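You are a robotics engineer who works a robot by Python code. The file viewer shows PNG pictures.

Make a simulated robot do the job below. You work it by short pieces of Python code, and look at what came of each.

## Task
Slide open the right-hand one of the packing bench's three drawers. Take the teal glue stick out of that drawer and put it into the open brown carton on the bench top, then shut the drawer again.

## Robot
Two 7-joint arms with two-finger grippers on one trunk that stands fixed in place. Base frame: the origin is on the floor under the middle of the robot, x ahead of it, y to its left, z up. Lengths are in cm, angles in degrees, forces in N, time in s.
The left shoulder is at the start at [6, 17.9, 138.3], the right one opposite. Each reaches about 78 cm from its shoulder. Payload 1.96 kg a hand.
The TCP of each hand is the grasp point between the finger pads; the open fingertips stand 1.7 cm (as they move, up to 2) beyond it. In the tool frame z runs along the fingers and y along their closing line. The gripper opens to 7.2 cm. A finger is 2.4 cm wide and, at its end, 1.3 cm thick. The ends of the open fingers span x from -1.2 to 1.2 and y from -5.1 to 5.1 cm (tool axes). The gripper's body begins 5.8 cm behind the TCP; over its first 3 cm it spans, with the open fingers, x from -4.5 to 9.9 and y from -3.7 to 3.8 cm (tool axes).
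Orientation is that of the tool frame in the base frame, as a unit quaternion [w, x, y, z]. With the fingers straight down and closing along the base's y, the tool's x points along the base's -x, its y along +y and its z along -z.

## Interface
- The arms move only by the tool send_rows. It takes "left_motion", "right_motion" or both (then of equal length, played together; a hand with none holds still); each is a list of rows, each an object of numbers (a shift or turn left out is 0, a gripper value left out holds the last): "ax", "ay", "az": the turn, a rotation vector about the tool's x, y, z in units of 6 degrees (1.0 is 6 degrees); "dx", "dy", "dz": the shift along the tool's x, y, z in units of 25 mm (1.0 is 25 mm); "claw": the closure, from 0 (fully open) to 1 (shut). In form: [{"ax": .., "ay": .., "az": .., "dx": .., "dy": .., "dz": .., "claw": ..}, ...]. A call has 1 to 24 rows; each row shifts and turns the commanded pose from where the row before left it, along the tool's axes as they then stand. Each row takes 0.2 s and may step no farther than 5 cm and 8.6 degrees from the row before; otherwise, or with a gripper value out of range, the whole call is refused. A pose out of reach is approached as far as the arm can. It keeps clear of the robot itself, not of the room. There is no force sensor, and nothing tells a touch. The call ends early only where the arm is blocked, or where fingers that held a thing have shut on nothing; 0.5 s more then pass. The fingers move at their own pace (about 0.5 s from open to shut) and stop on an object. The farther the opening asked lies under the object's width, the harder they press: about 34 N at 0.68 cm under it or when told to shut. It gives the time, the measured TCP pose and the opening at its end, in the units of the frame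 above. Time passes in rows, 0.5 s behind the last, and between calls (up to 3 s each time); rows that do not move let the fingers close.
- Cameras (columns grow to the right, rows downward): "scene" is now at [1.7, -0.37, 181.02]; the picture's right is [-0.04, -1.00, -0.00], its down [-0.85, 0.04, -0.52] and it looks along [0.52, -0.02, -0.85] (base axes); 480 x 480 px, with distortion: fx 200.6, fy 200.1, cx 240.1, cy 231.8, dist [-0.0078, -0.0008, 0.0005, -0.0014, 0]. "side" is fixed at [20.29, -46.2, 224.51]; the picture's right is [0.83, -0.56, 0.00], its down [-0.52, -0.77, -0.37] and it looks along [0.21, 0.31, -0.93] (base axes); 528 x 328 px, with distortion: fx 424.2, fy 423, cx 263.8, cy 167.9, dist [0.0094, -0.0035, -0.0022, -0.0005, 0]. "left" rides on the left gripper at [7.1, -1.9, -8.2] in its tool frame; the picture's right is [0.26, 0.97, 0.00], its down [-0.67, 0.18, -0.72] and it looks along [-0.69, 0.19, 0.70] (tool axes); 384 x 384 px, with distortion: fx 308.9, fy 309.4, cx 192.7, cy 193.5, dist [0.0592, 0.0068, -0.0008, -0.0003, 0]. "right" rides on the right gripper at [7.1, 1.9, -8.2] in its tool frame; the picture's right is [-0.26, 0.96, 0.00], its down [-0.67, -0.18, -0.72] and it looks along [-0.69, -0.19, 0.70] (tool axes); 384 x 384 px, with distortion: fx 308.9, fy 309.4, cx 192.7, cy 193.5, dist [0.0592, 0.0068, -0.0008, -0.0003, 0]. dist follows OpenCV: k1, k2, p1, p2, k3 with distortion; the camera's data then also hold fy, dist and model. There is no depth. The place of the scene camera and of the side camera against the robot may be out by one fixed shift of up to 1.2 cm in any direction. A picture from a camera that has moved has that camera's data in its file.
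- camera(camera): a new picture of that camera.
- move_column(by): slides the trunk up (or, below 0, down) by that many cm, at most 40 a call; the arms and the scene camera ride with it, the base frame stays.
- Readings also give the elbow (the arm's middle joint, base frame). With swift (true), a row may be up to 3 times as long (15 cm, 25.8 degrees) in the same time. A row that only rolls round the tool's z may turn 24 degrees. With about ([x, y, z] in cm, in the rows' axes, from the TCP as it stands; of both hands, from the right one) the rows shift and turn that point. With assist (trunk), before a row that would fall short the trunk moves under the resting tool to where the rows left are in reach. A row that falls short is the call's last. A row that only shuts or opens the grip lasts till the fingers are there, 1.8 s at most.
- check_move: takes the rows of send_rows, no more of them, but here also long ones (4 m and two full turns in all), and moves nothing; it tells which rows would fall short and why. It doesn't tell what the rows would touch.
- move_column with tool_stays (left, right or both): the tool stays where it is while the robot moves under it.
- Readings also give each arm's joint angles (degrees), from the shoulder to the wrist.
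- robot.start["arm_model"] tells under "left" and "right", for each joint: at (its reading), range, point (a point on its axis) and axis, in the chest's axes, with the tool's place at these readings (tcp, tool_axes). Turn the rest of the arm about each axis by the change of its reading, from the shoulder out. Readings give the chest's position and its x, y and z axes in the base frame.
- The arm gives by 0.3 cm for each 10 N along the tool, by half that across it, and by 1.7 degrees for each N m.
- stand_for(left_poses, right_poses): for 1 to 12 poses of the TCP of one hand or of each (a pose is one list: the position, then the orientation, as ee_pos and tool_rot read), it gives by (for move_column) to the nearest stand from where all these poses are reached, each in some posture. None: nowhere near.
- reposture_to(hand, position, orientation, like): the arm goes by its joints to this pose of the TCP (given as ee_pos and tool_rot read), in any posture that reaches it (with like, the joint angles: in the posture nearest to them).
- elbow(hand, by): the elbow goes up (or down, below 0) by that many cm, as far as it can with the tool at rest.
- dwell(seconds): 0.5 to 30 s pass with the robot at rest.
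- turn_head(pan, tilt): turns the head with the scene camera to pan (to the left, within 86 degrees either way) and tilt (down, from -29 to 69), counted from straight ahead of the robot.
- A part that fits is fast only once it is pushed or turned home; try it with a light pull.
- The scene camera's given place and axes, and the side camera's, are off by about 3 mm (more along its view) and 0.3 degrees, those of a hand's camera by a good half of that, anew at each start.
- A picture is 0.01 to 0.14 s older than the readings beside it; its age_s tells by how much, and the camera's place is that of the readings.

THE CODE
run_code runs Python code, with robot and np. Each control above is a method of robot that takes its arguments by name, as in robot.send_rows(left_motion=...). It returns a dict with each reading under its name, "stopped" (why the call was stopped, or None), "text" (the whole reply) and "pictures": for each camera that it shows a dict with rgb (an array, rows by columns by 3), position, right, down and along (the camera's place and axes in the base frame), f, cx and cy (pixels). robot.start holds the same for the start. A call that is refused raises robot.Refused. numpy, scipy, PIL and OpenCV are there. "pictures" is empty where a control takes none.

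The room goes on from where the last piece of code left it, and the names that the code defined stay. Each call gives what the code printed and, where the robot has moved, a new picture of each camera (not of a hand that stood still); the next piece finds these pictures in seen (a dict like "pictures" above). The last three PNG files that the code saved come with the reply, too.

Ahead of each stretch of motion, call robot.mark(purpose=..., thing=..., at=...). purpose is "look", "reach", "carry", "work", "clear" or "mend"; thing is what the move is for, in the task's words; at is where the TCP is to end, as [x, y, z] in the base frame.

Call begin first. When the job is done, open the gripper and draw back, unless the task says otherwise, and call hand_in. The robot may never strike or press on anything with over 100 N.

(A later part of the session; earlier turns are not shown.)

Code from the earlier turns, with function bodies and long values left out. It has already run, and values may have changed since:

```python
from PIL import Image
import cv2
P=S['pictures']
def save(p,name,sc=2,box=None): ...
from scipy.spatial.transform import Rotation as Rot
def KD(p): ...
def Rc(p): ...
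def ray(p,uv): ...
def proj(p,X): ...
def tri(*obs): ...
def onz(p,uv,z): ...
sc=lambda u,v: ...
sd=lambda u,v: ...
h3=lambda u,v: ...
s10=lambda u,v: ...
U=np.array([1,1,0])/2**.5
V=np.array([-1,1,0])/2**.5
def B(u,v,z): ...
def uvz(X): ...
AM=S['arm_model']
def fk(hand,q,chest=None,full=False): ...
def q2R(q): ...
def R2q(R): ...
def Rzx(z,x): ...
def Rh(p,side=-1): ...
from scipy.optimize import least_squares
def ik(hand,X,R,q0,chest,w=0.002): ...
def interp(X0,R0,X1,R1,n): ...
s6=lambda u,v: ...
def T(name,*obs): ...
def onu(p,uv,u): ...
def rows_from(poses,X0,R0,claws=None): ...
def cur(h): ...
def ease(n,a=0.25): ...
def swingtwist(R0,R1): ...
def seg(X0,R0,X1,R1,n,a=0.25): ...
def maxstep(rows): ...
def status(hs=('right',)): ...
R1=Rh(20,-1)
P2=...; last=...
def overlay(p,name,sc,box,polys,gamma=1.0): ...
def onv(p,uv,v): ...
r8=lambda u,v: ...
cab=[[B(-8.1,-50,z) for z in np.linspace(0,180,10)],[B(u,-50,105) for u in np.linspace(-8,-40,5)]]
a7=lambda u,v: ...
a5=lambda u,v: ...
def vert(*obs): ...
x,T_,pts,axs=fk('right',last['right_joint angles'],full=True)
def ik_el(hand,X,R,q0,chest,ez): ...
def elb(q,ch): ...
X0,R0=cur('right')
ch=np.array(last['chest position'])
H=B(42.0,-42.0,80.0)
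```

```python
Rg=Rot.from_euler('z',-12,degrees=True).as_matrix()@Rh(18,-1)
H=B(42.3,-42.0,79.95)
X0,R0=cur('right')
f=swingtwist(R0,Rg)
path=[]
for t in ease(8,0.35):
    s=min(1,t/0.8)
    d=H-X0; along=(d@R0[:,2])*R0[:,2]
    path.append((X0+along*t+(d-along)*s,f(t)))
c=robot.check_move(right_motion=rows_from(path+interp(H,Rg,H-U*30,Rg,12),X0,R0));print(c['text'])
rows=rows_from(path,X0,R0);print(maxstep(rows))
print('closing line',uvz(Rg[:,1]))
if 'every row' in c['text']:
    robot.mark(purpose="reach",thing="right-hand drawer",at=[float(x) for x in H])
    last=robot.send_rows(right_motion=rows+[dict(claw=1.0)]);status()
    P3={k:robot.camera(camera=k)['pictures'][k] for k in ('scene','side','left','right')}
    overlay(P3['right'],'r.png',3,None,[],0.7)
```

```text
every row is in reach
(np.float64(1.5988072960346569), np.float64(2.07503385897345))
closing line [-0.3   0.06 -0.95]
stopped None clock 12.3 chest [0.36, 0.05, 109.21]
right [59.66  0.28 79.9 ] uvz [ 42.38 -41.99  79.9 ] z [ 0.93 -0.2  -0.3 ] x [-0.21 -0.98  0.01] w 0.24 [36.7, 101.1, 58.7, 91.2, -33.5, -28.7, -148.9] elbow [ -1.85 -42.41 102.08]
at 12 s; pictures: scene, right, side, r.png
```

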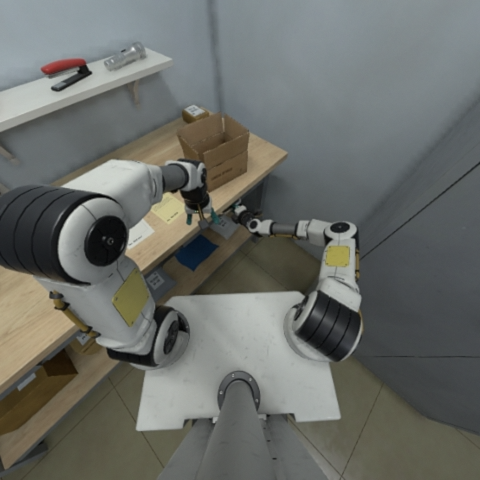

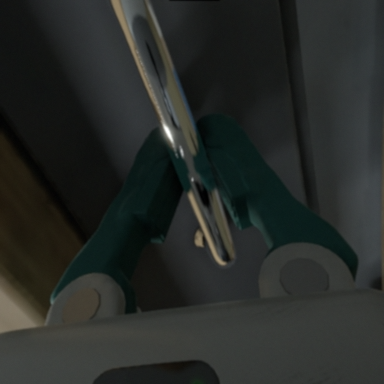

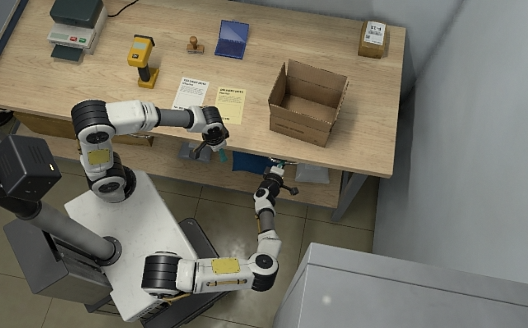

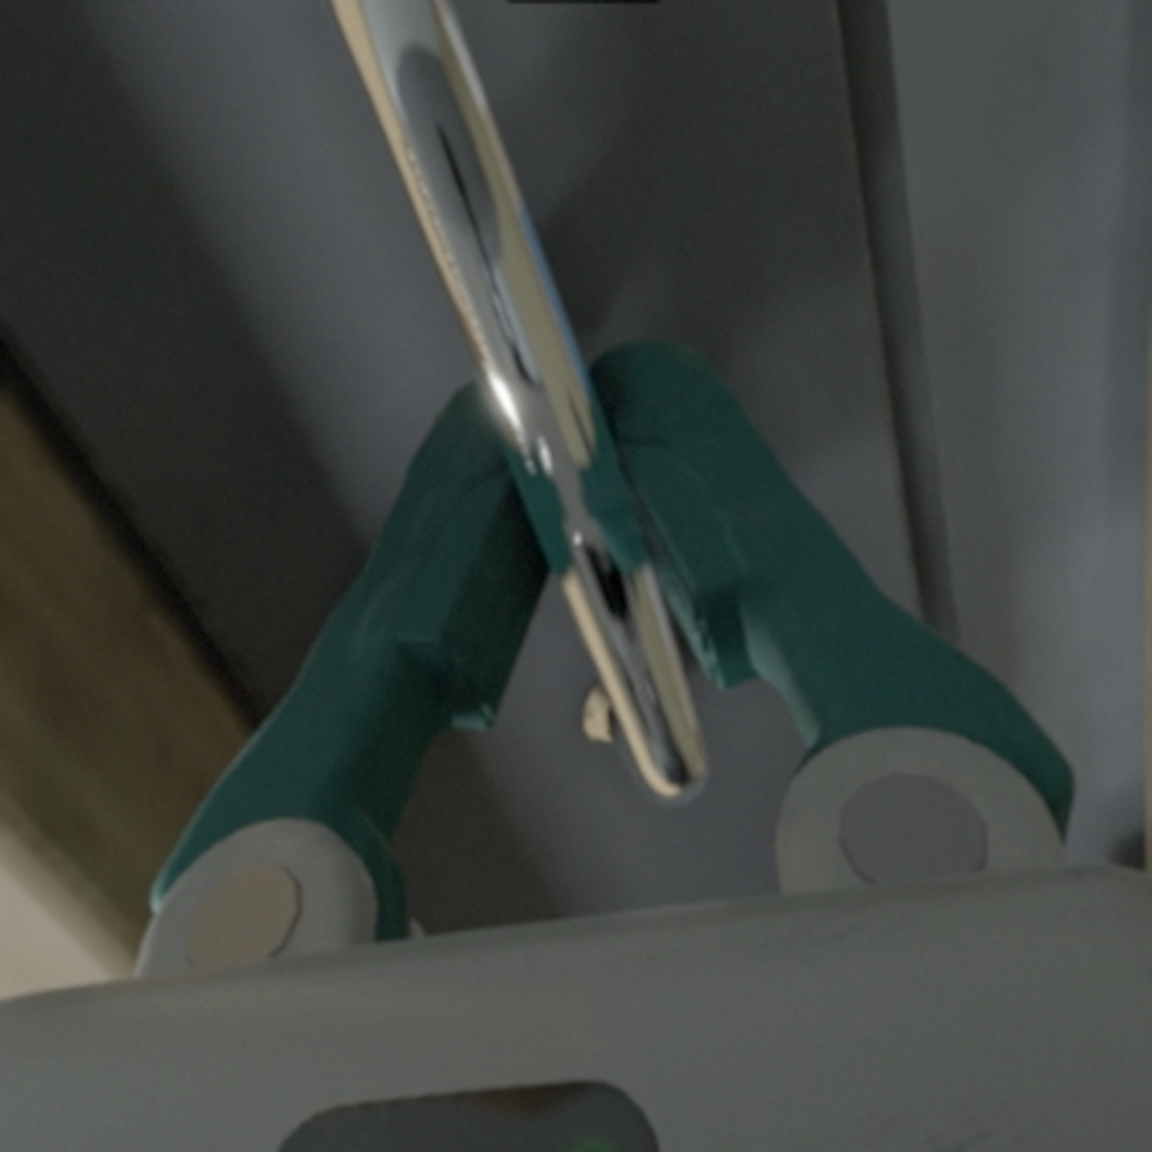

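```python
def pics(): return {k:robot.camera(camera=k)['pictures'][k] for k in ('scene','side','left','right')}
X0,R0=cur('right');Hshut=X0.copy();Rshut=R0.copy()
X1=X0-U*21
rows=rows_from(seg(X0,R0,X1,R0,18,0.3),X0,R0);print(maxstep(rows))
robot.mark(purpose="work",thing="right-hand drawer",at=[float(x) for x in X1])
last=robot.send_rows(right_motion=rows);status()
P4=pics()
overlay(P4['left'],'l.png',3,None,[],0.7)
overlay(P4['side'],'side2.png',7,(190,120,360,250),[],0.8)
overlay(P4['scene'],'scene.png',8,(160,150,310,290),[],0.8)
```

```text
(np.float64(1.5324324324324365), np.float64(0.0))
stopped None clock 16.2 chest [0.39, -0.01, 109.36]
right [ 45.02 -14.47  79.87] uvz [ 21.6  -42.07  79.87] z [ 0.93 -0.19 -0.3 ] x [-0.2  -0.98  0.01] w 0.24 [80.3, 96.5, 45.0, 122.9, -64.5, -24.3, -140.8] elbow [-21.54 -39.92 104.02]
at 16 s; pictures: scene, right, side, l.png, side2.png, scene.png
```

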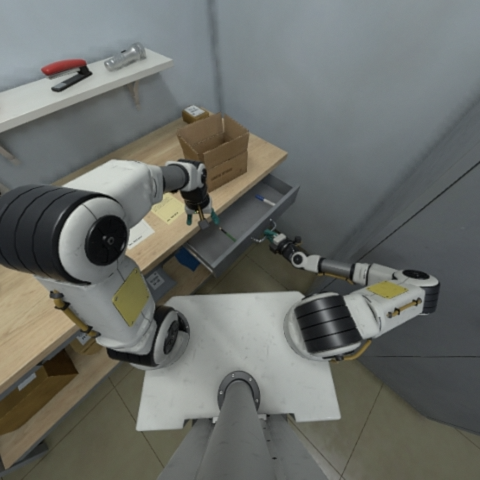

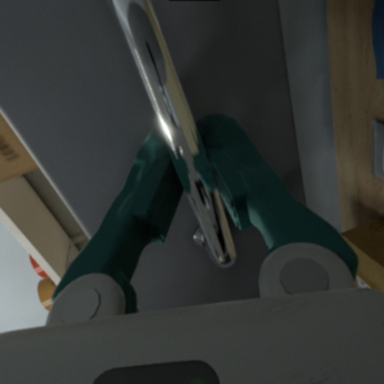

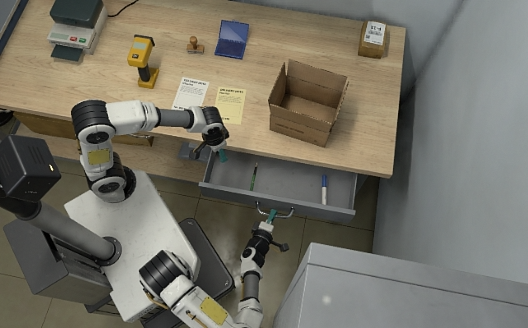

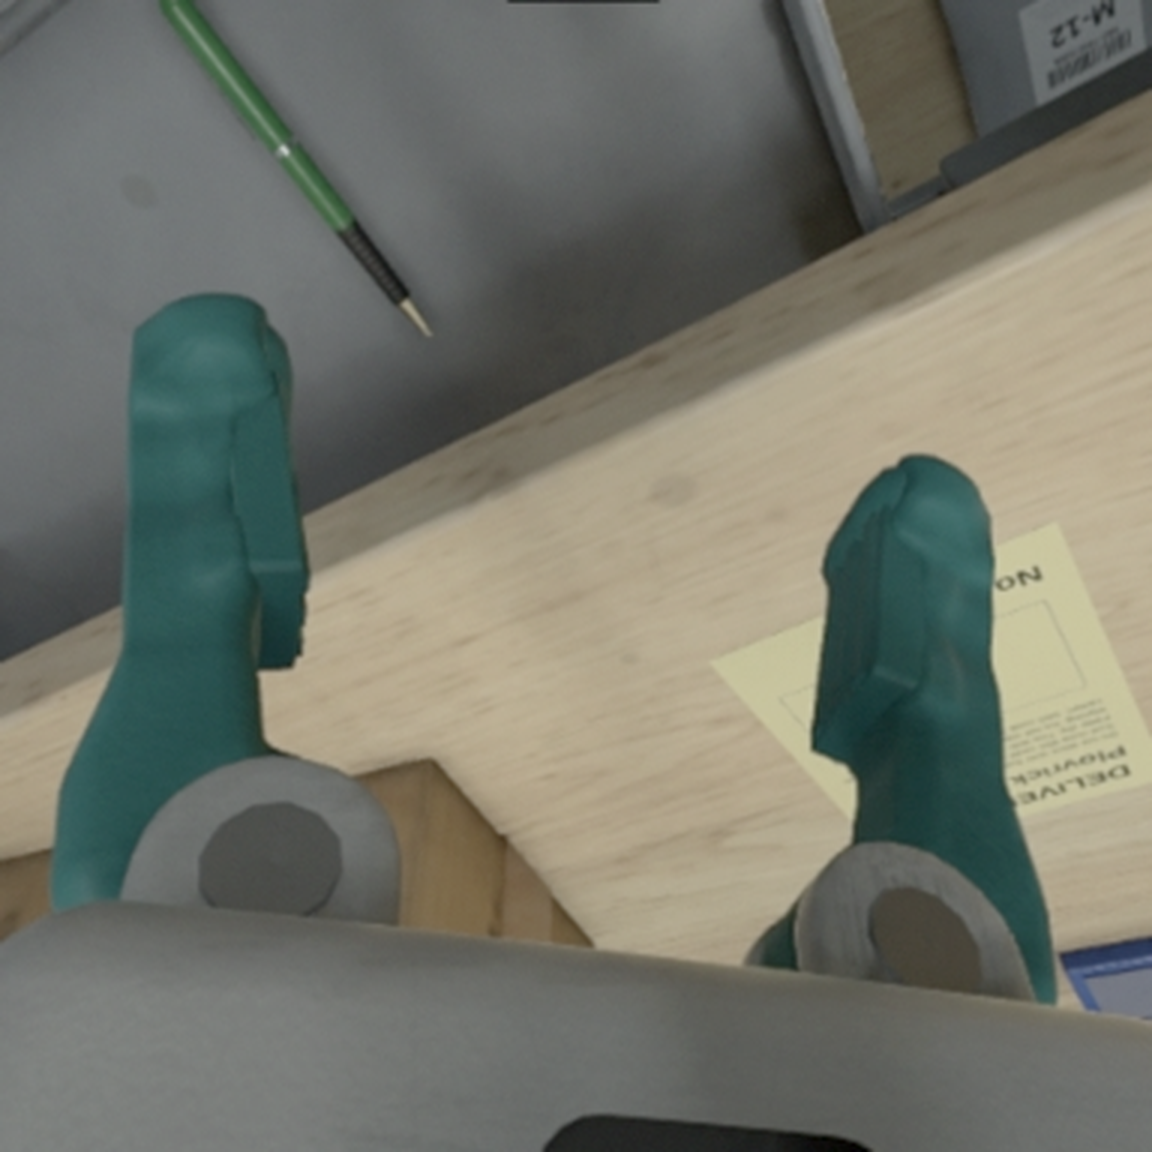

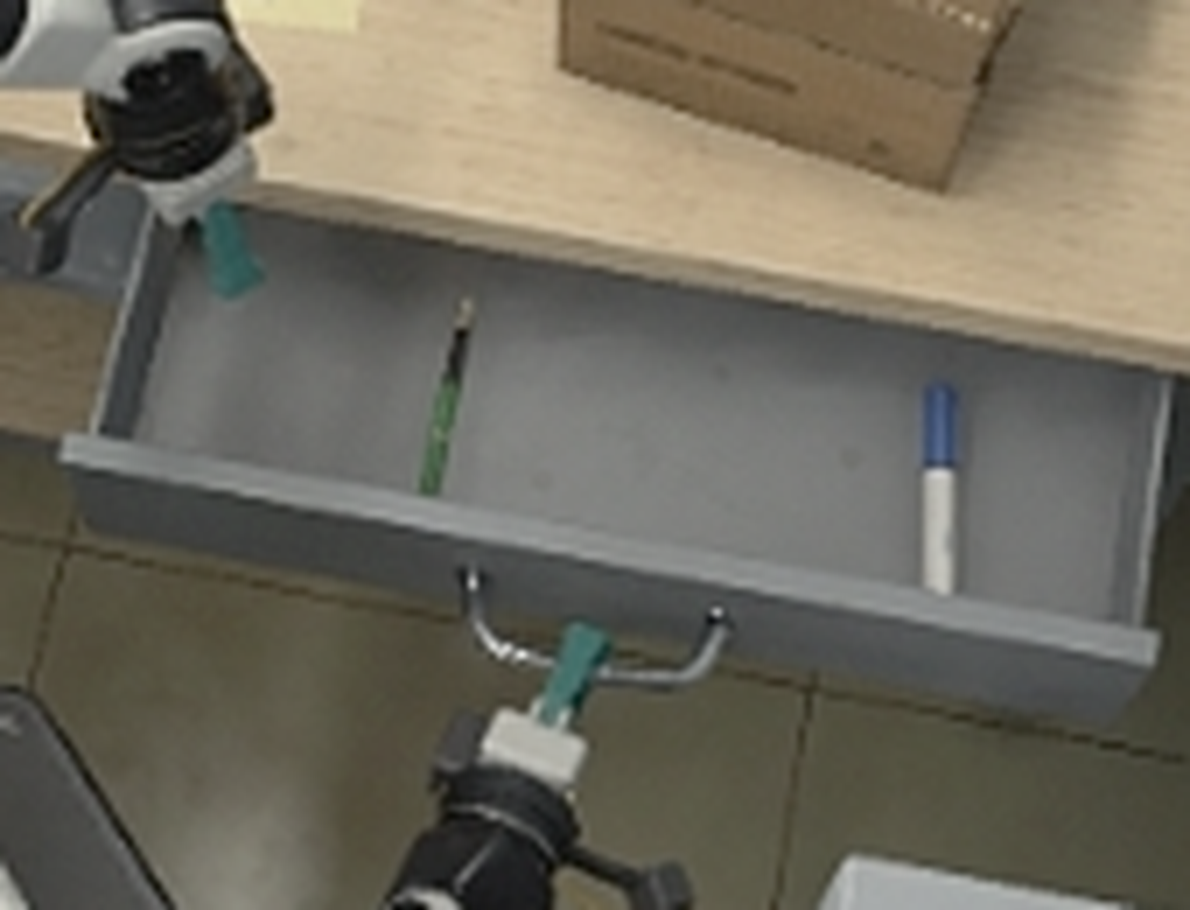

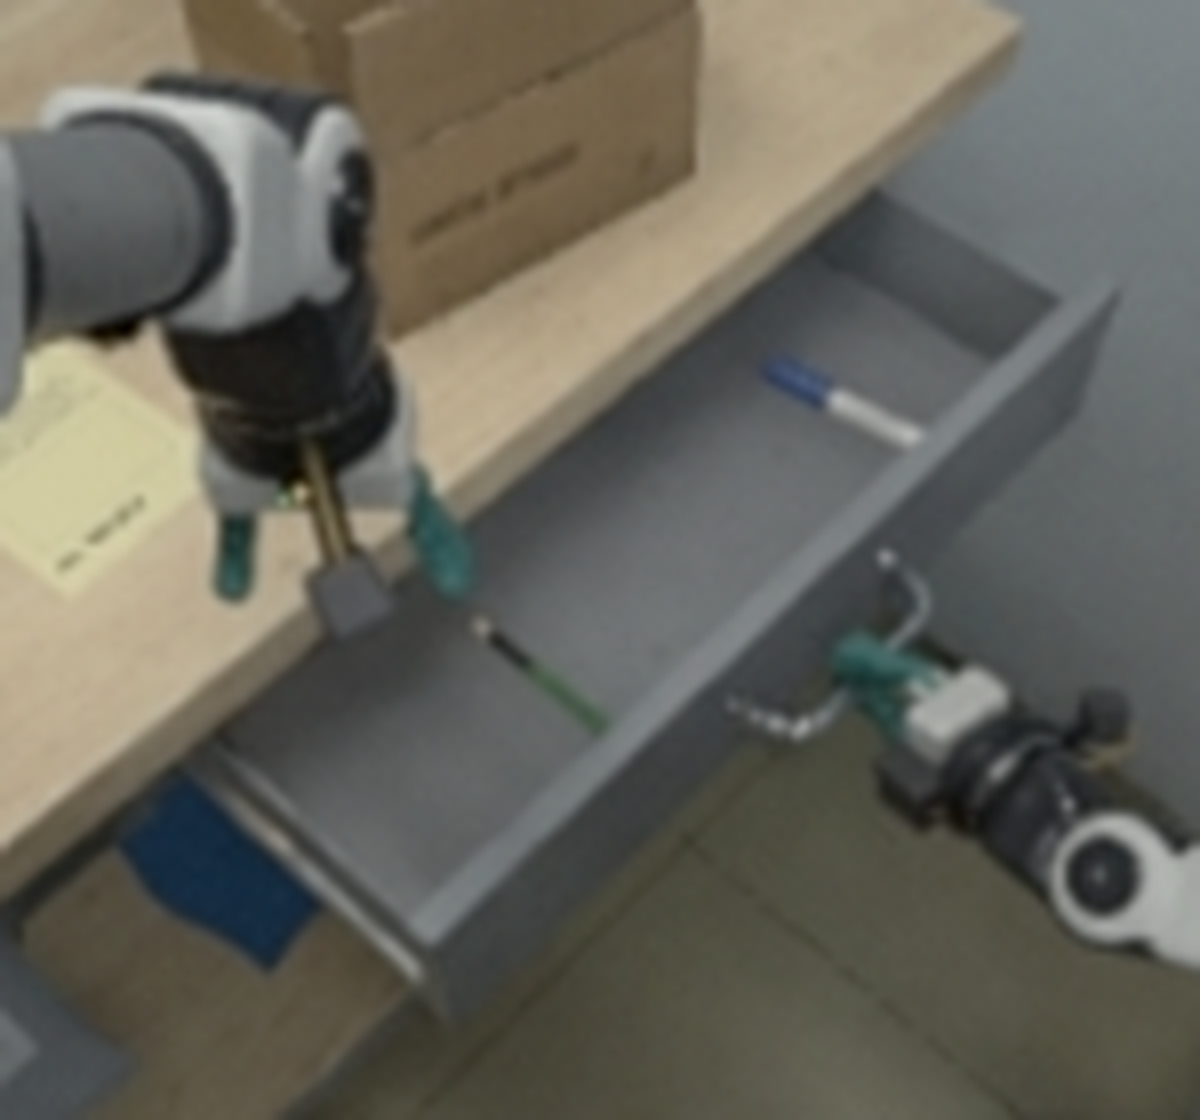

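```python
def avg(k,n=6):
    ps=[robot.camera(camera=k)['pictures'][k] for _ in range(n)];p=dict(ps[0]);p['rgb']=np.mean([np.asarray(q['rgb'],float) for q in ps],0);return p
def sat(p,k=3):
    q=dict(p);a=np.asarray(p['rgb'],float);m=a.mean(2,keepdims=True);q['rgb']=np.clip(m+(a-m)*k,0,255);return q
A={k:avg(k) for k in ('scene','side','left')}
b7=lambda u,v:((u+.5)/7-.5+190,(v+.5)/7-.5+120)
b8=lambda u,v:((u+.5)/8-.5+160,(v+.5)/8-.5+150)
T('pen tip',(P4['left'],h3(431,336)),(P4['side'],b7(467,297)),(P4['scene'],b8(474,620)))
T('pen grip',(P4['left'],h3(346,229)),(P4['side'],b7(452,378)),(P4['scene'],b8(530,666)))
T('marker cap',(P4['side'],b7(938,466)),(P4['scene'],b8(829,397)))
T('front L',(P4['side'],b7(62,460)),(P4['scene'],b8(430,945)))
T('front R',(P4['side'],b7(1155,665)),(P4['scene'],b8(1120,288)))
print('seen to',uvz(onz(P4['scene'],b8(640,385),76)),uvz(onz(P4['side'],b7(700,290),76)),uvz(onz(P4['side'],b7(700,548),76)),uvz(onz(P4['left'],h3(0,55),76)),uvz(onz(P4['left'],h3(80,0),76)))
overlay(sat(A['left']),'l.png',3,None,[],0.6)
overlay(sat(A['side']),'side2.png',8,(195,140,365,225),[],0.7)
overlay(sat(A['scene']),'scene.png',10,(180,165,305,285),[],0.6)
```

```text
pen tip [52.88  7.48 74.43] [ 42.68 -32.1   74.43] [0.34, 0.18, 0.48]
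pen grip [49.5   3.99 74.4 ] [ 37.82 -32.18  74.4 ] [0.21, 0.2, 0.28]
marker cap [ 68.3  -14.8   74.52] [ 37.83 -58.76  74.52] [0.2, 0.2]
front L [29.04  8.13 83.76] [ 26.28 -14.79  83.76] [0.1, 0.1]
front R [ 67.93 -30.93  83.78] [ 26.16 -69.9   83.78] [0.18, 0.18]
seen to [ 46.18 -50.48  76.  ] [ 45.07 -44.51  76.  ] [ 30.55 -47.03  76.  ] [ 28.   -37.42  76.  ] [ 28.17 -34.03  76.  ]
at 16 s; pictures: l.png, side2.png, scene.png
```

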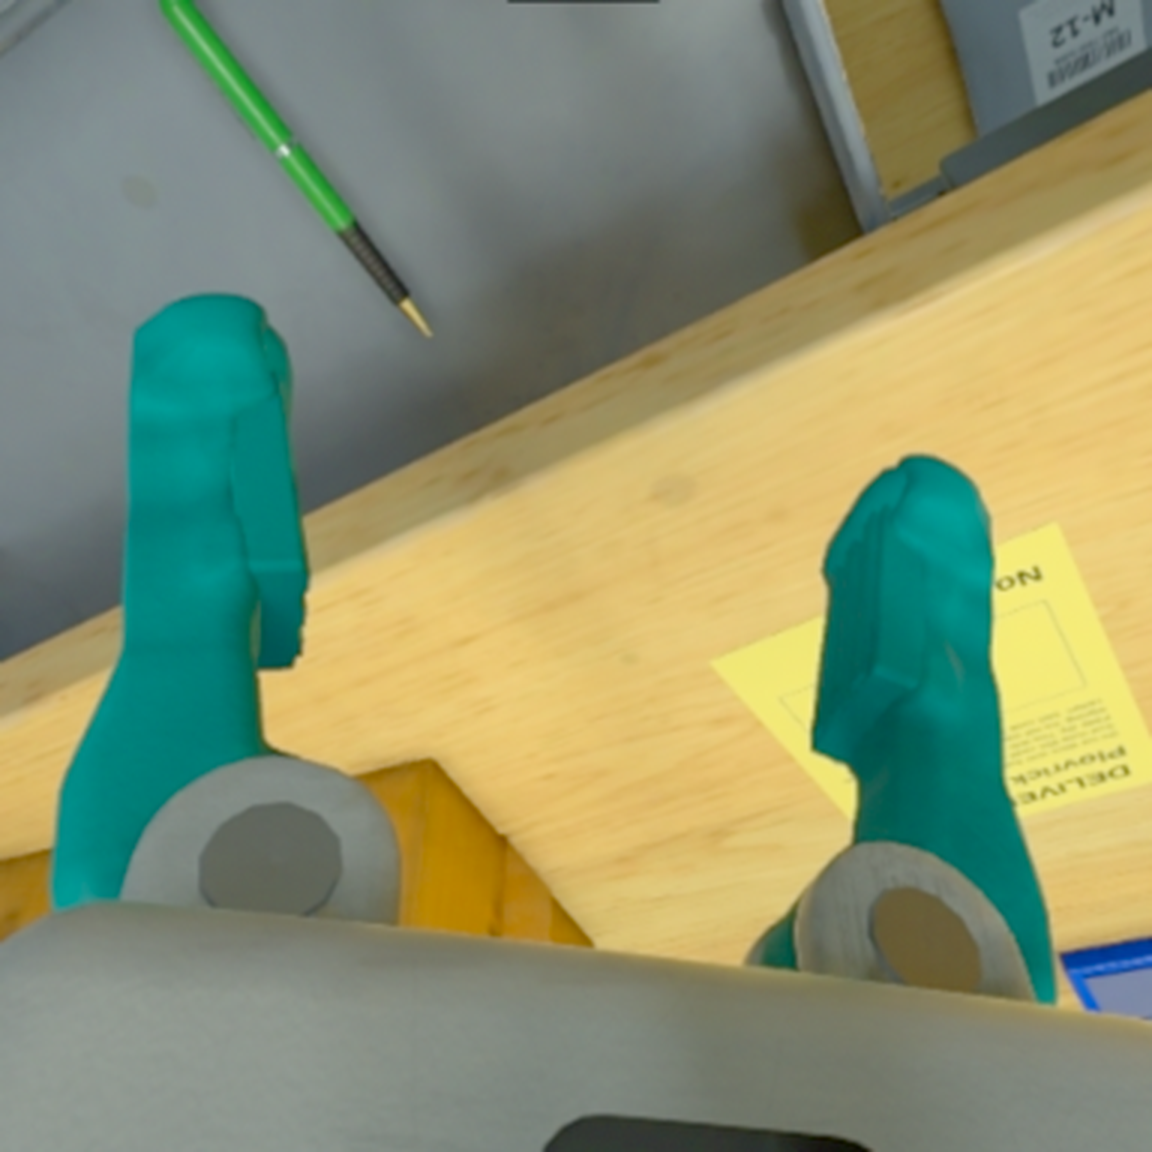

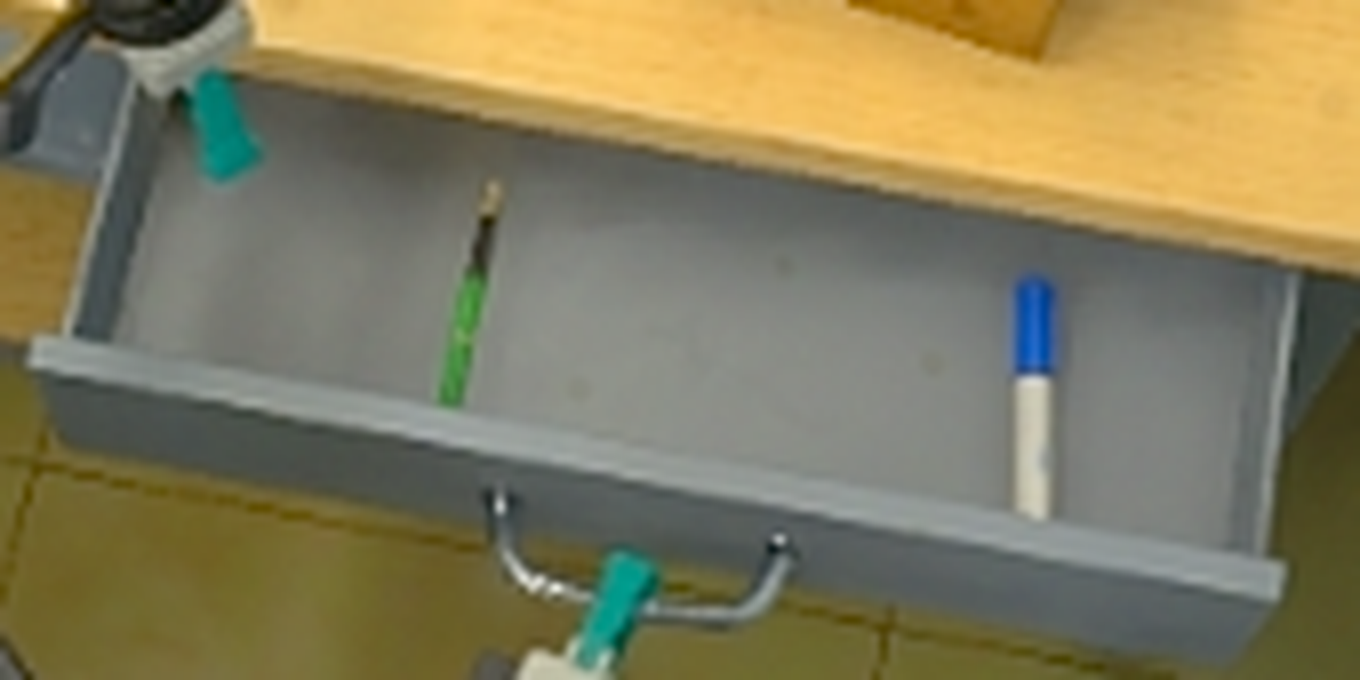

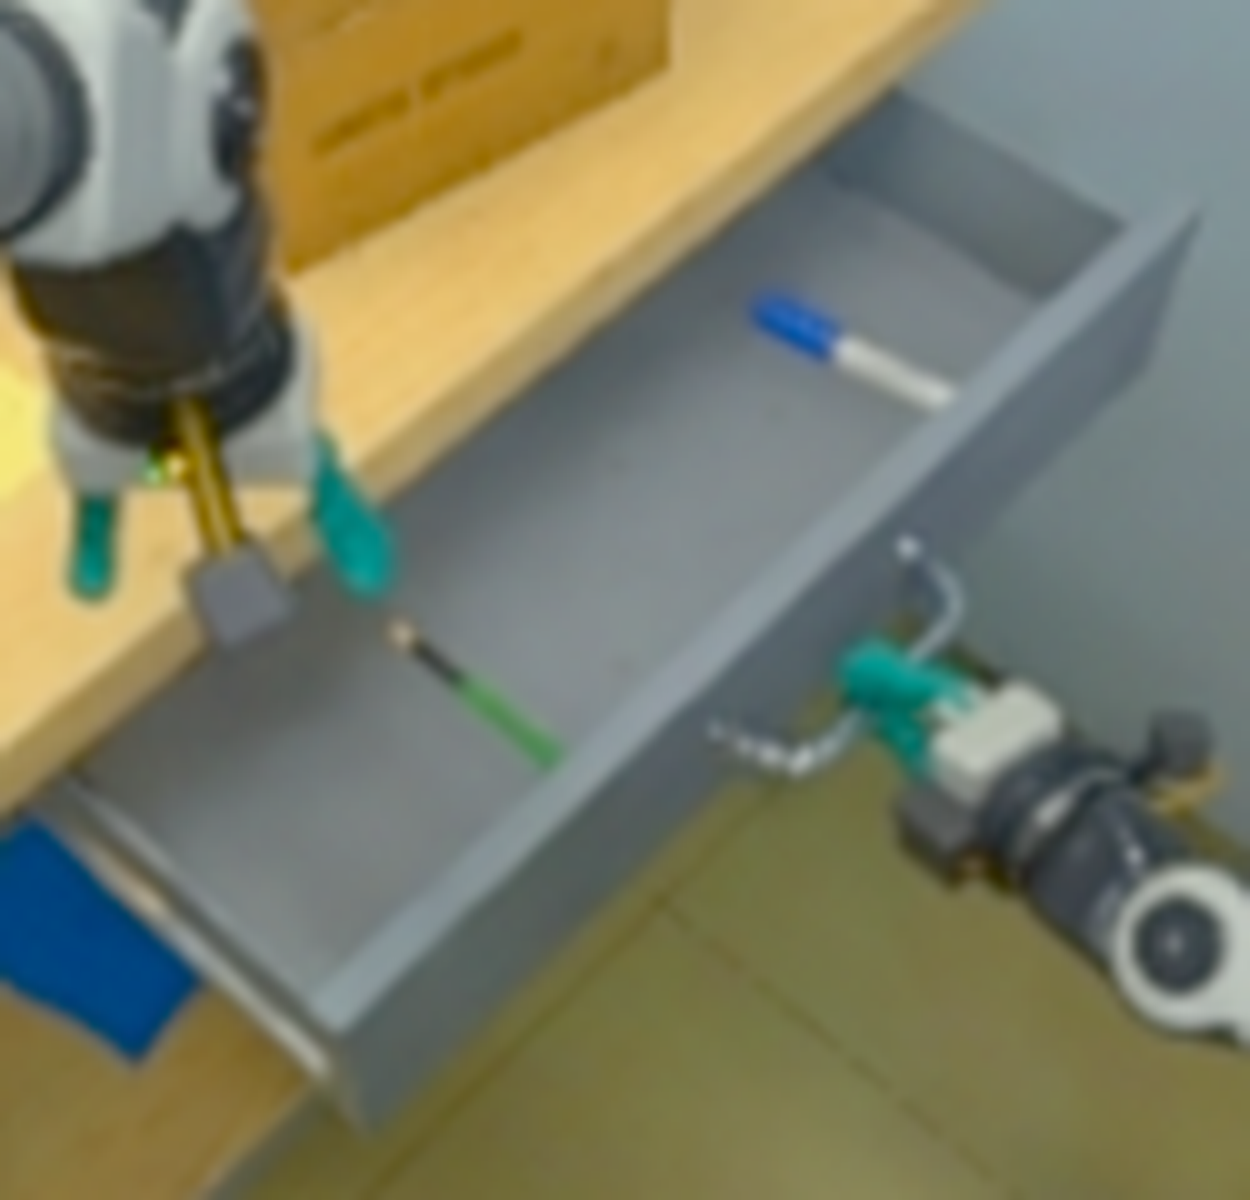

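```python
X0,R0=cur('right')
X1=Hshut-U*28.5
rows=rows_from(seg(X0,R0,X1,R0,11,0.3),X0,R0);print(maxstep(rows))
robot.mark(purpose="work",thing="right-hand drawer",at=[float(x) for x in X1])
last=robot.send_rows(right_motion=rows);status();print(uvz(X1))
P5=pics()
overlay(P5['left'],'l.png',3,None,[],0.7)
overlay(P5['side'],'side2.png',6,(150,130,370,328),[],0.8)
overlay(P5['scene'],'scene.png',8,(170,160,320,310),[],0.8)
```

```text
(np.float64(0.9208720302515929), np.float64(0.0))
stopped None clock 18.8 chest [0.39, -0.19, 109.19]
right [ 39.56 -19.88  79.83] uvz [ 13.92 -42.03  79.83] z [ 0.93 -0.19 -0.31] x [-0.2  -0.98  0.01] w 0.19 [95.3, 91.1, 39.7, 128.0, -93.3, -21.8, -118.8] elbow [-27.9  -36.1  105.82]
[ 13.88 -41.99  79.9 ]
at 19 s; pictures: scene, right, side, l.png, side2.png, scene.png
```

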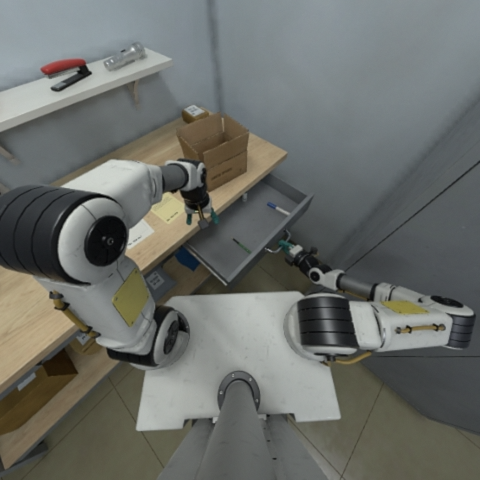

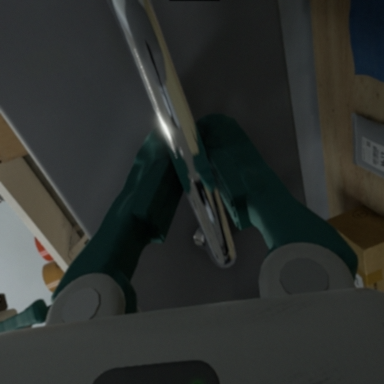

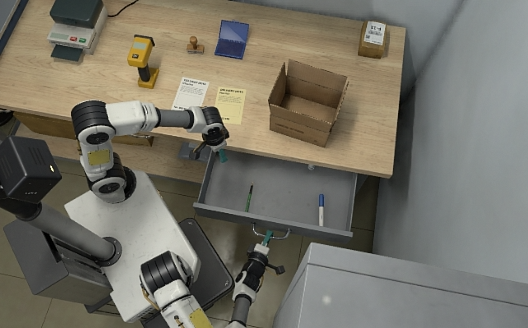

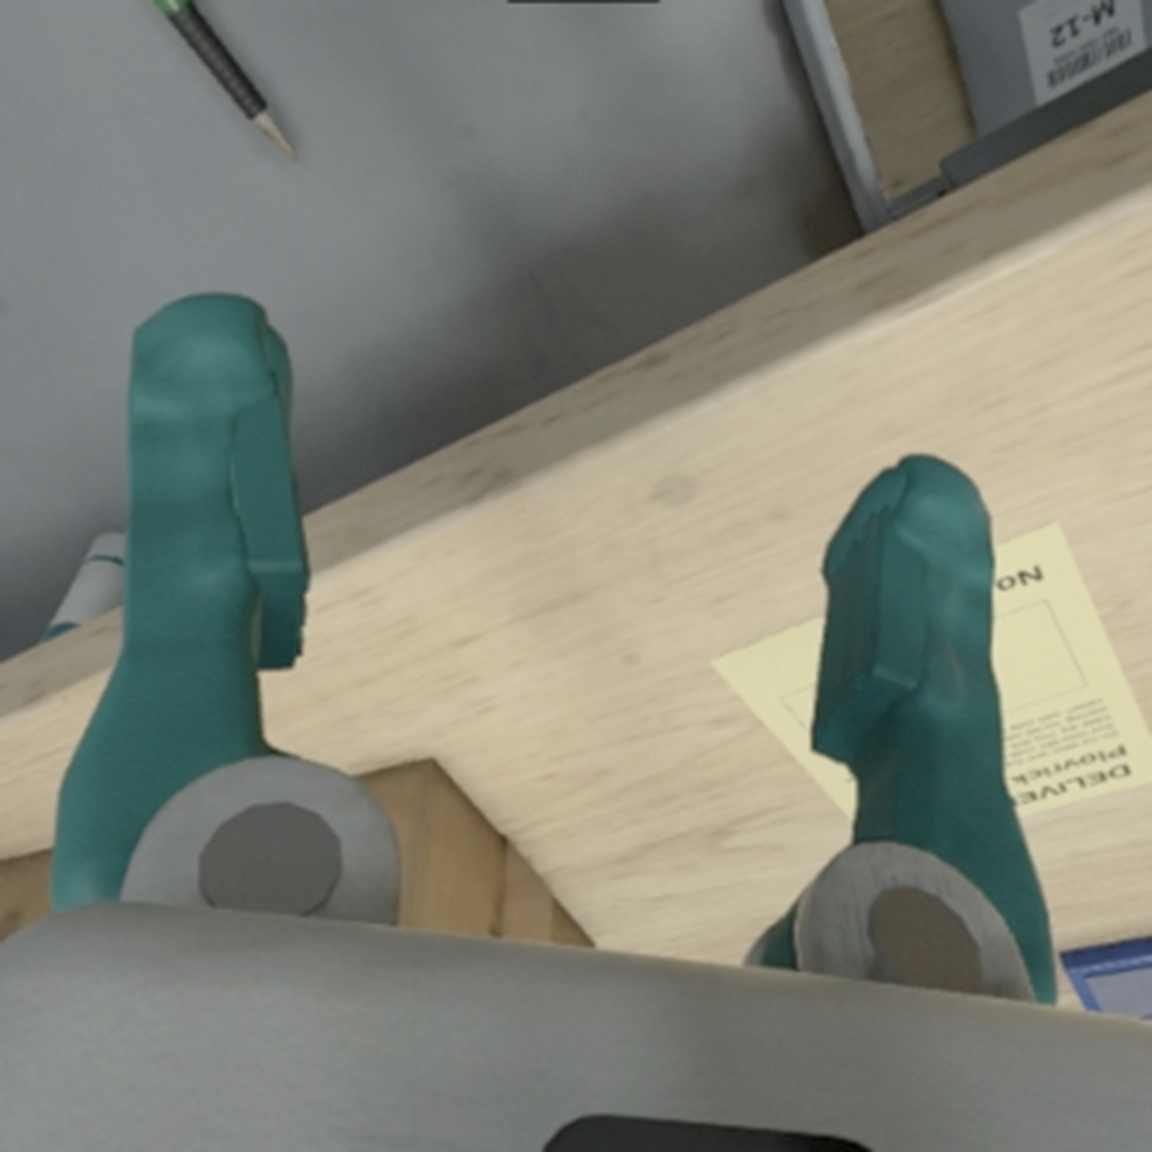

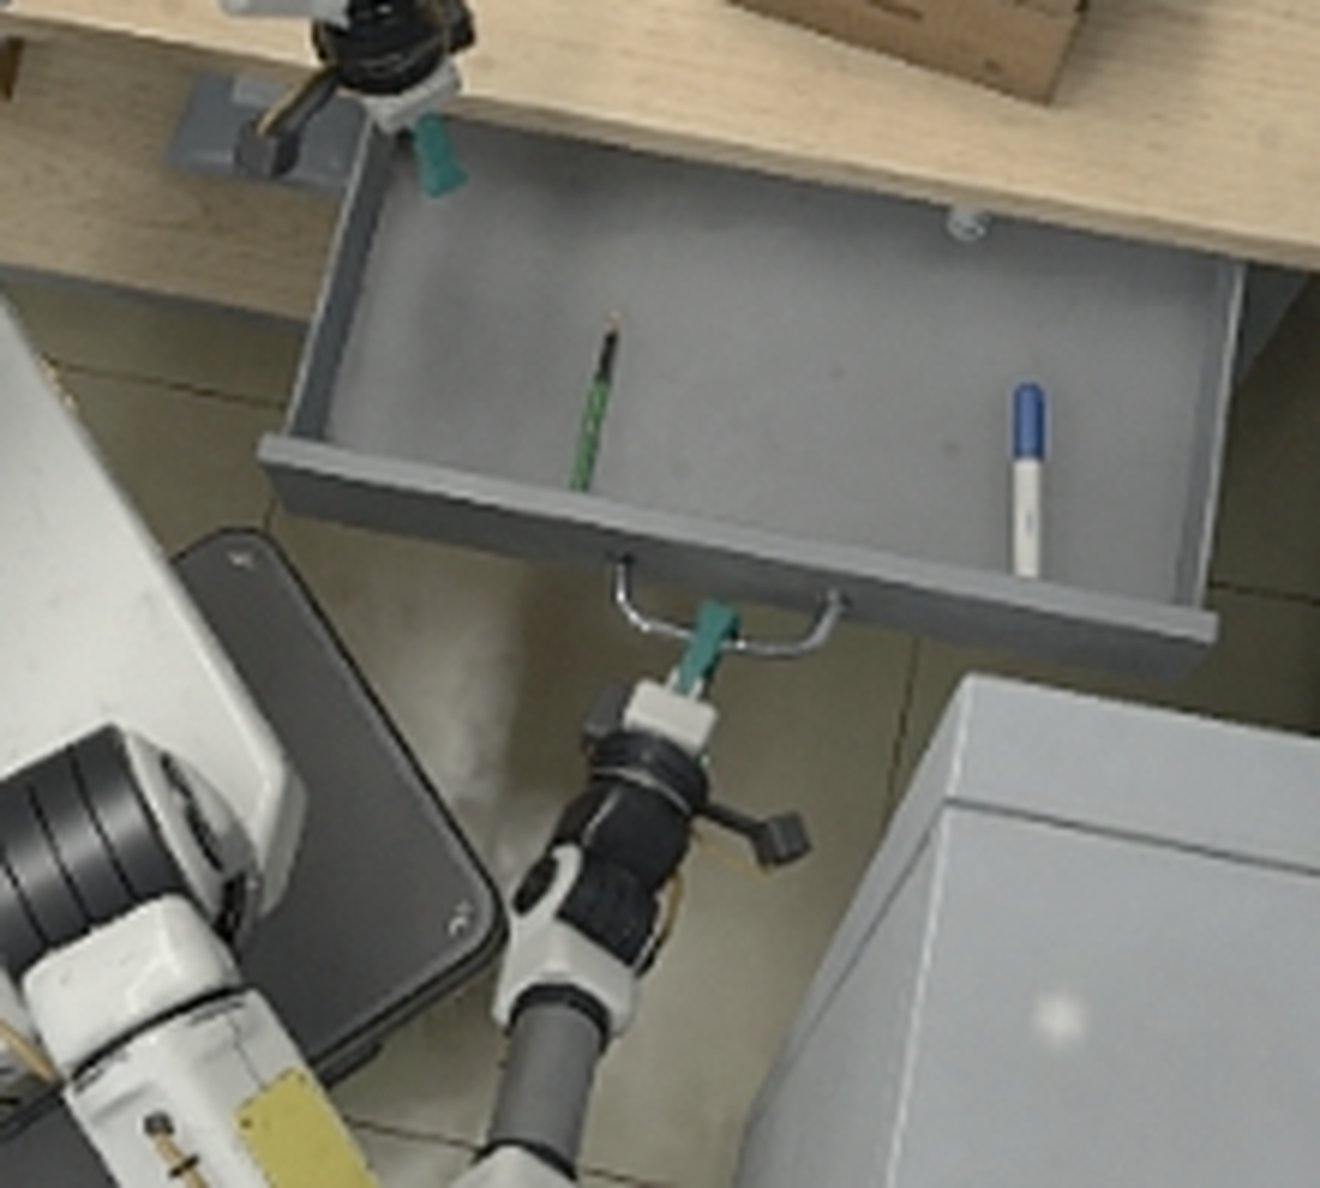

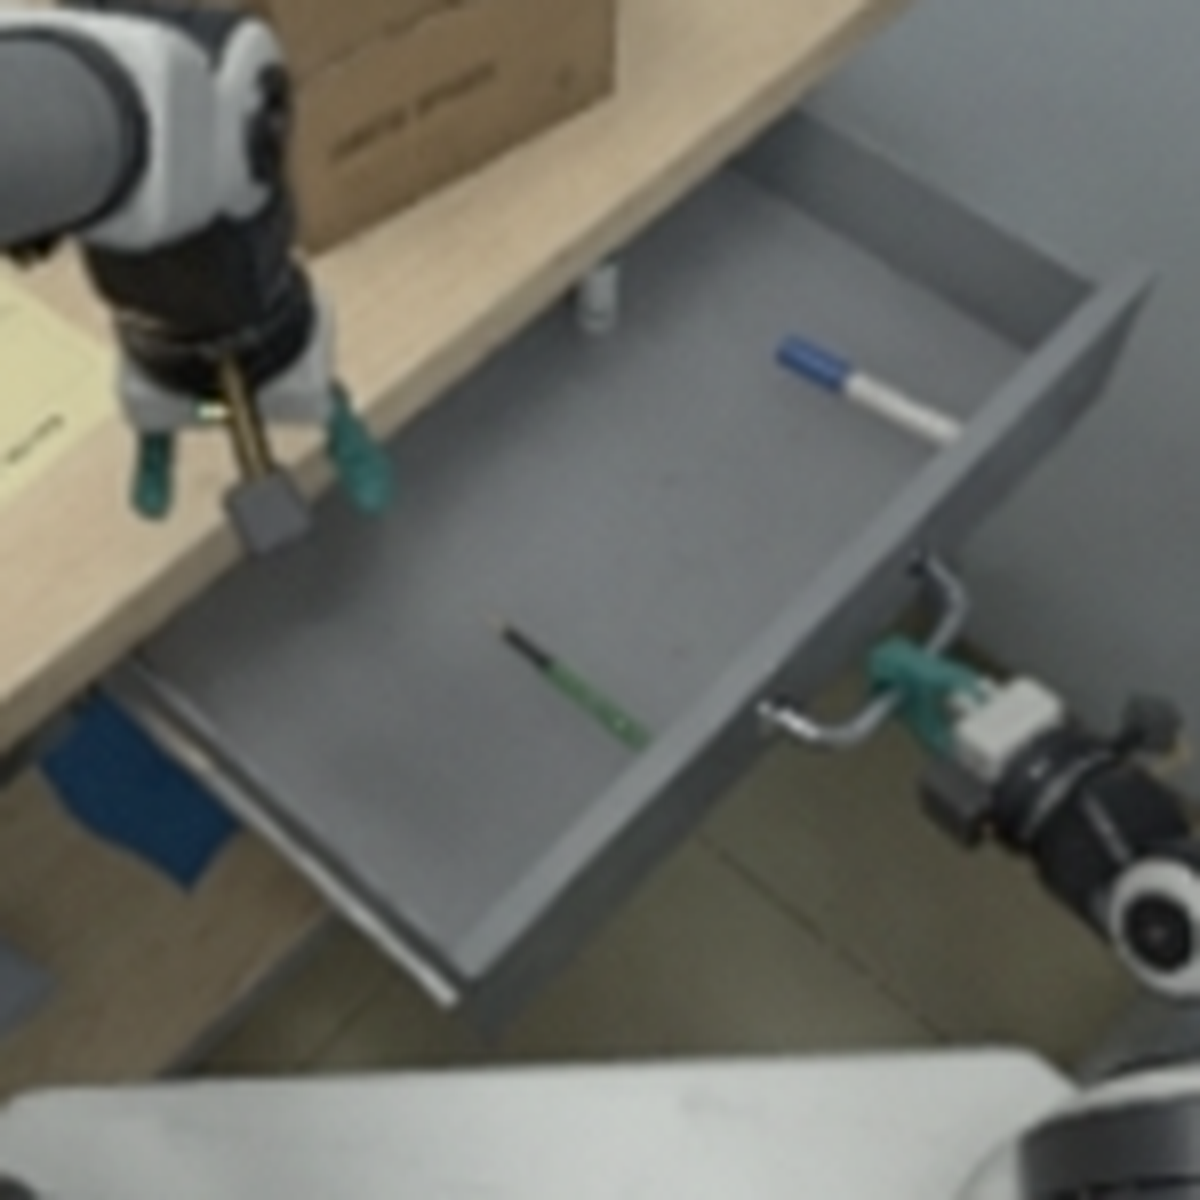

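```python
def px(box,s): return lambda u,v:((u+.5)/s-.5+box[0],(v+.5)/s-.5+box[1])
c6=px((150,130),6);c8=px((170,160),8)
T('stick end',(P5['side'],c6(962,232)),(P5['scene'],c8(597,328)),(P5['left'],h3(122,545)))
T('pen tip',(P5['left'],h3(295,160)),(P5['side'],c6(615,312)),(P5['scene'],c8(486,617)))
# pen tip from two left views with the known drawer shift
sh=dict(P4['left']);sh['position']=np.array(P4['left']['position'])-U*7.68
T('pen tip (left only)',(P5['left'],h3(295,160)),(sh,h3(431,336)))
T('pen grip (left only)',(P5['left'],h3(175,5)),(sh,h3(346,229)))
for z in (76,77):
    print(uvz(onz(P5['left'],h3(122,545),z)),uvz(onz(P5['left'],h3(72,635),z)))
print('plate',onz(P5['scene'],c8(20,1095),99.2),onz(P5['scene'],c8(1020,1050),99.2))
X0,R0=cur('right')
Rg2=Rot.from_euler('z',-8,degrees=True).as_matrix()@R0
c=robot.check_move(right_motion=rows_from(interp(X0,R0,X0-U*16,R0,8),X0,R0));print(c['text'])
overlay(sat(avg('left'),1.5),'l.png',12,(0,150,80,240),[],0.6)
overlay(sat(avg('scene'),2),'scene.png',20,(225,180,265,220),[],0.6)
```

```text
stick end [68.62 -5.57 74.08] [ 44.58 -52.46  74.08] [0.22, 0.6, 0.61]
pen tip [47.31  1.91 74.27] [ 34.8  -32.1   74.27] [0.33, 0.07, 0.27]
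pen tip (left only) [46.88  2.16 75.98] [ 34.68 -31.62  75.98] [0.01, 0.01]
pen grip (left only) [43.16 -1.35 76.42] [ 29.56 -31.47  76.42] [0.01, 0.01]
[ 44.2  -51.16  76.  ] [ 47.44 -58.56  76.  ]
[ 43.71 -50.12  77.  ] [ 46.86 -57.28  77.  ]
plate [15.38 16.45 99.2 ] [ 15.37 -15.98  99.2 ]
every row is in reach
at 19 s; pictures: scene, side, l.png, scene.png
```

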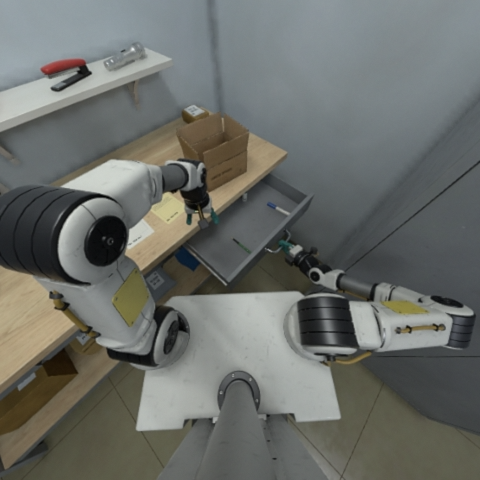

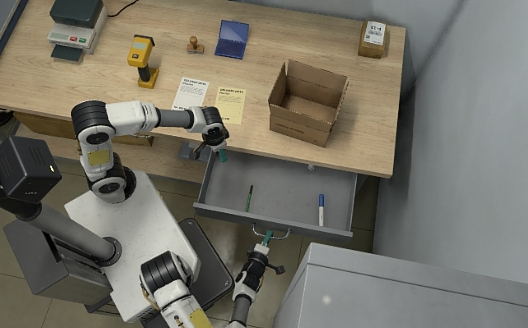

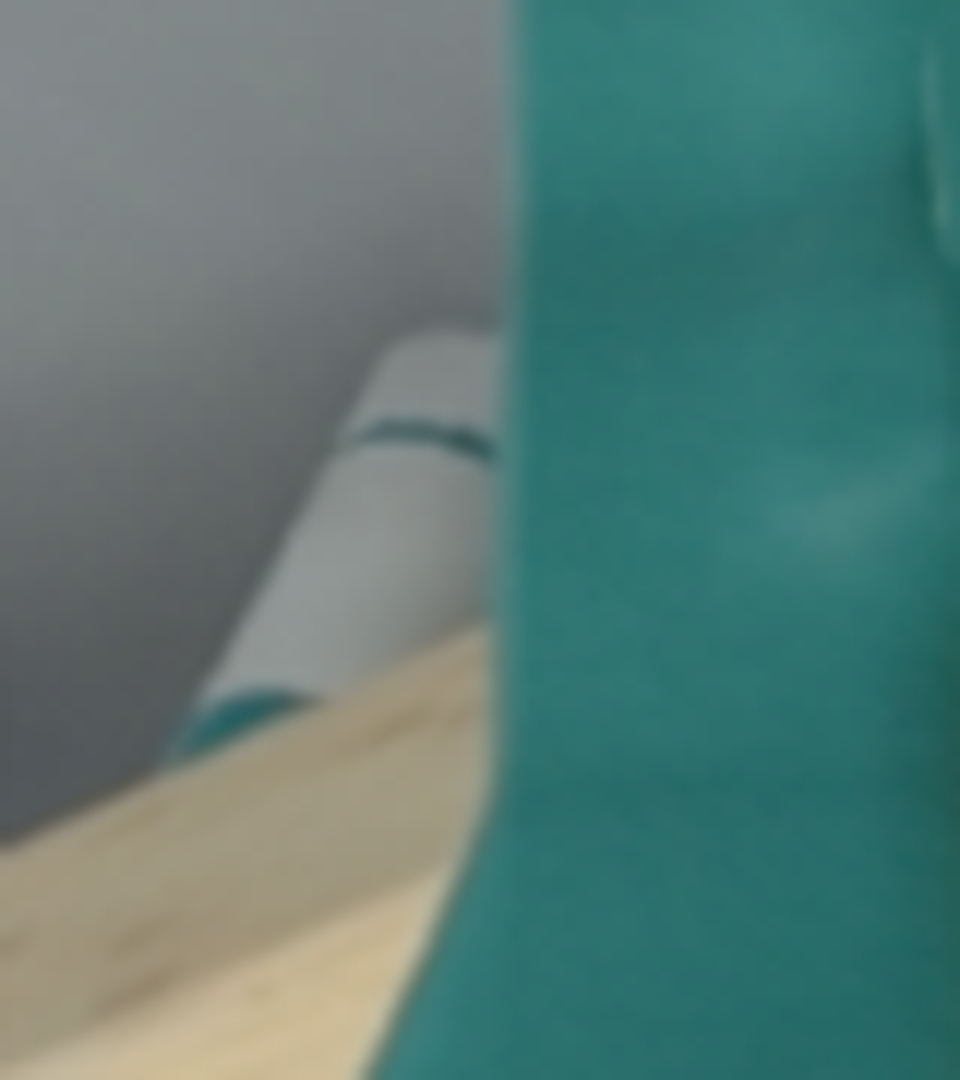

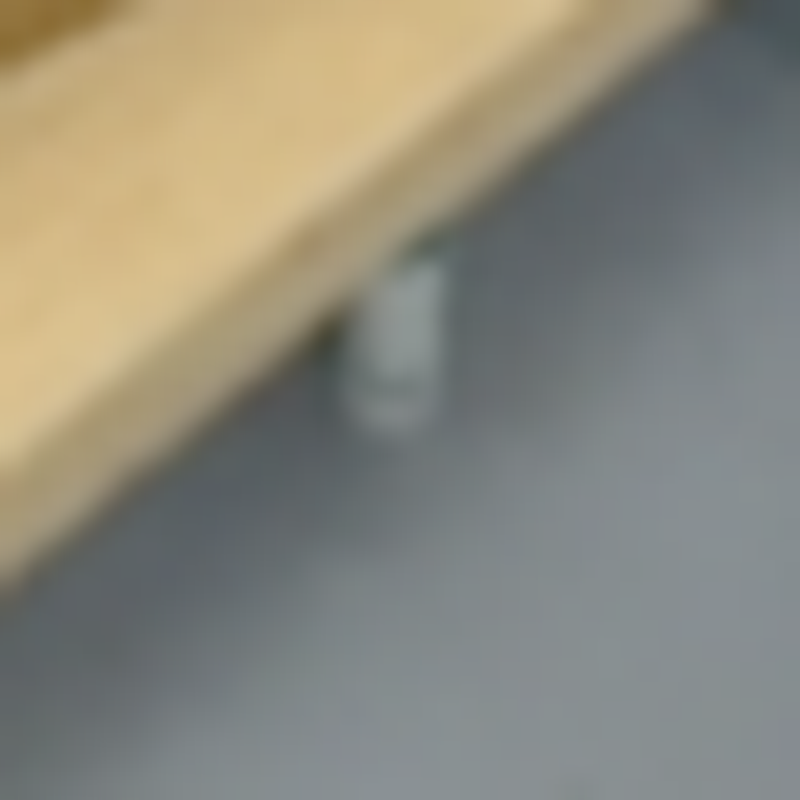

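```python
print('cam edge',uvz(onz(P5['side'],c6(812,838),81)),uvz(onz(P5['side'],c6(772,872),81)))
robot.mark(purpose="work",thing="right-hand drawer",at=[float(x) for x in Hshut-U*35.7])
for d in (30.9,33.3,35.7):
    X0,R0=cur('right');X1=Hshut-U*d
    last=robot.send_rows(right_motion=rows_from(seg(X0,R0,X1,R0,4,0.3),X0,R0));status()
    short=(cur('right')[0]-X1)@U;print('short',short)
    if last['stopped'] or short>0.3 or last['right_width']>0.5: break
P6=pics()
overlay(P6['left'],'l.png',3,None,[],0.7)
overlay(P6['side'],'side2.png',6,(150,130,370,328),[],0.8)
overlay(P6['scene'],'scene.png',8,(170,160,320,310),[],0.8)
```

```text
cam edge [  3.98 -49.79  81.  ] [  1.73 -47.95  81.  ]
stopped None clock 19.9 chest [0.4, -0.23, 109.12]
right [ 37.87 -21.52  79.8 ] uvz [ 11.56 -42.    79.8 ] z [ 0.93 -0.19 -0.31] x [-0.2  -0.98  0.  ] w 0.24 [96.0, 86.4, 36.6, 128.8, -100.0, -26.1, -111.5] elbow [-28.14 -35.25 108.29]
short 0.07721540807838781
stopped None clock 21.1 chest [0.43, -0.28, 109.12]
right [ 35.99 -23.33  79.78] uvz [  8.95 -41.95  79.78] z [ 0.93 -0.19 -0.31] x [-0.2  -0.98  0.  ] w 0.24 [96.5, 81.8, 33.2, 129.1, -105.3, -30.7, -106.0] elbow [-28.72 -35.28 110.18]
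short -0.1320086144999656
stopped None clock 22.2 chest [0.44, -0.28, 109.11]
right [ 34.43 -24.8   79.83] uvz [  6.81 -41.88  79.83] z [ 0.93 -0.19 -0.31] x [-0.2  -0.98  0.  ] w 0.24 [96.9, 78.4, 30.3, 128.9, -109.5, -34.8, -101.9] elbow [-28.41 -34.73 111.6 ]
short 0.12545783850479234
at 22 s; pictures: scene, right, side, l.png, side2.png, scene.png
```

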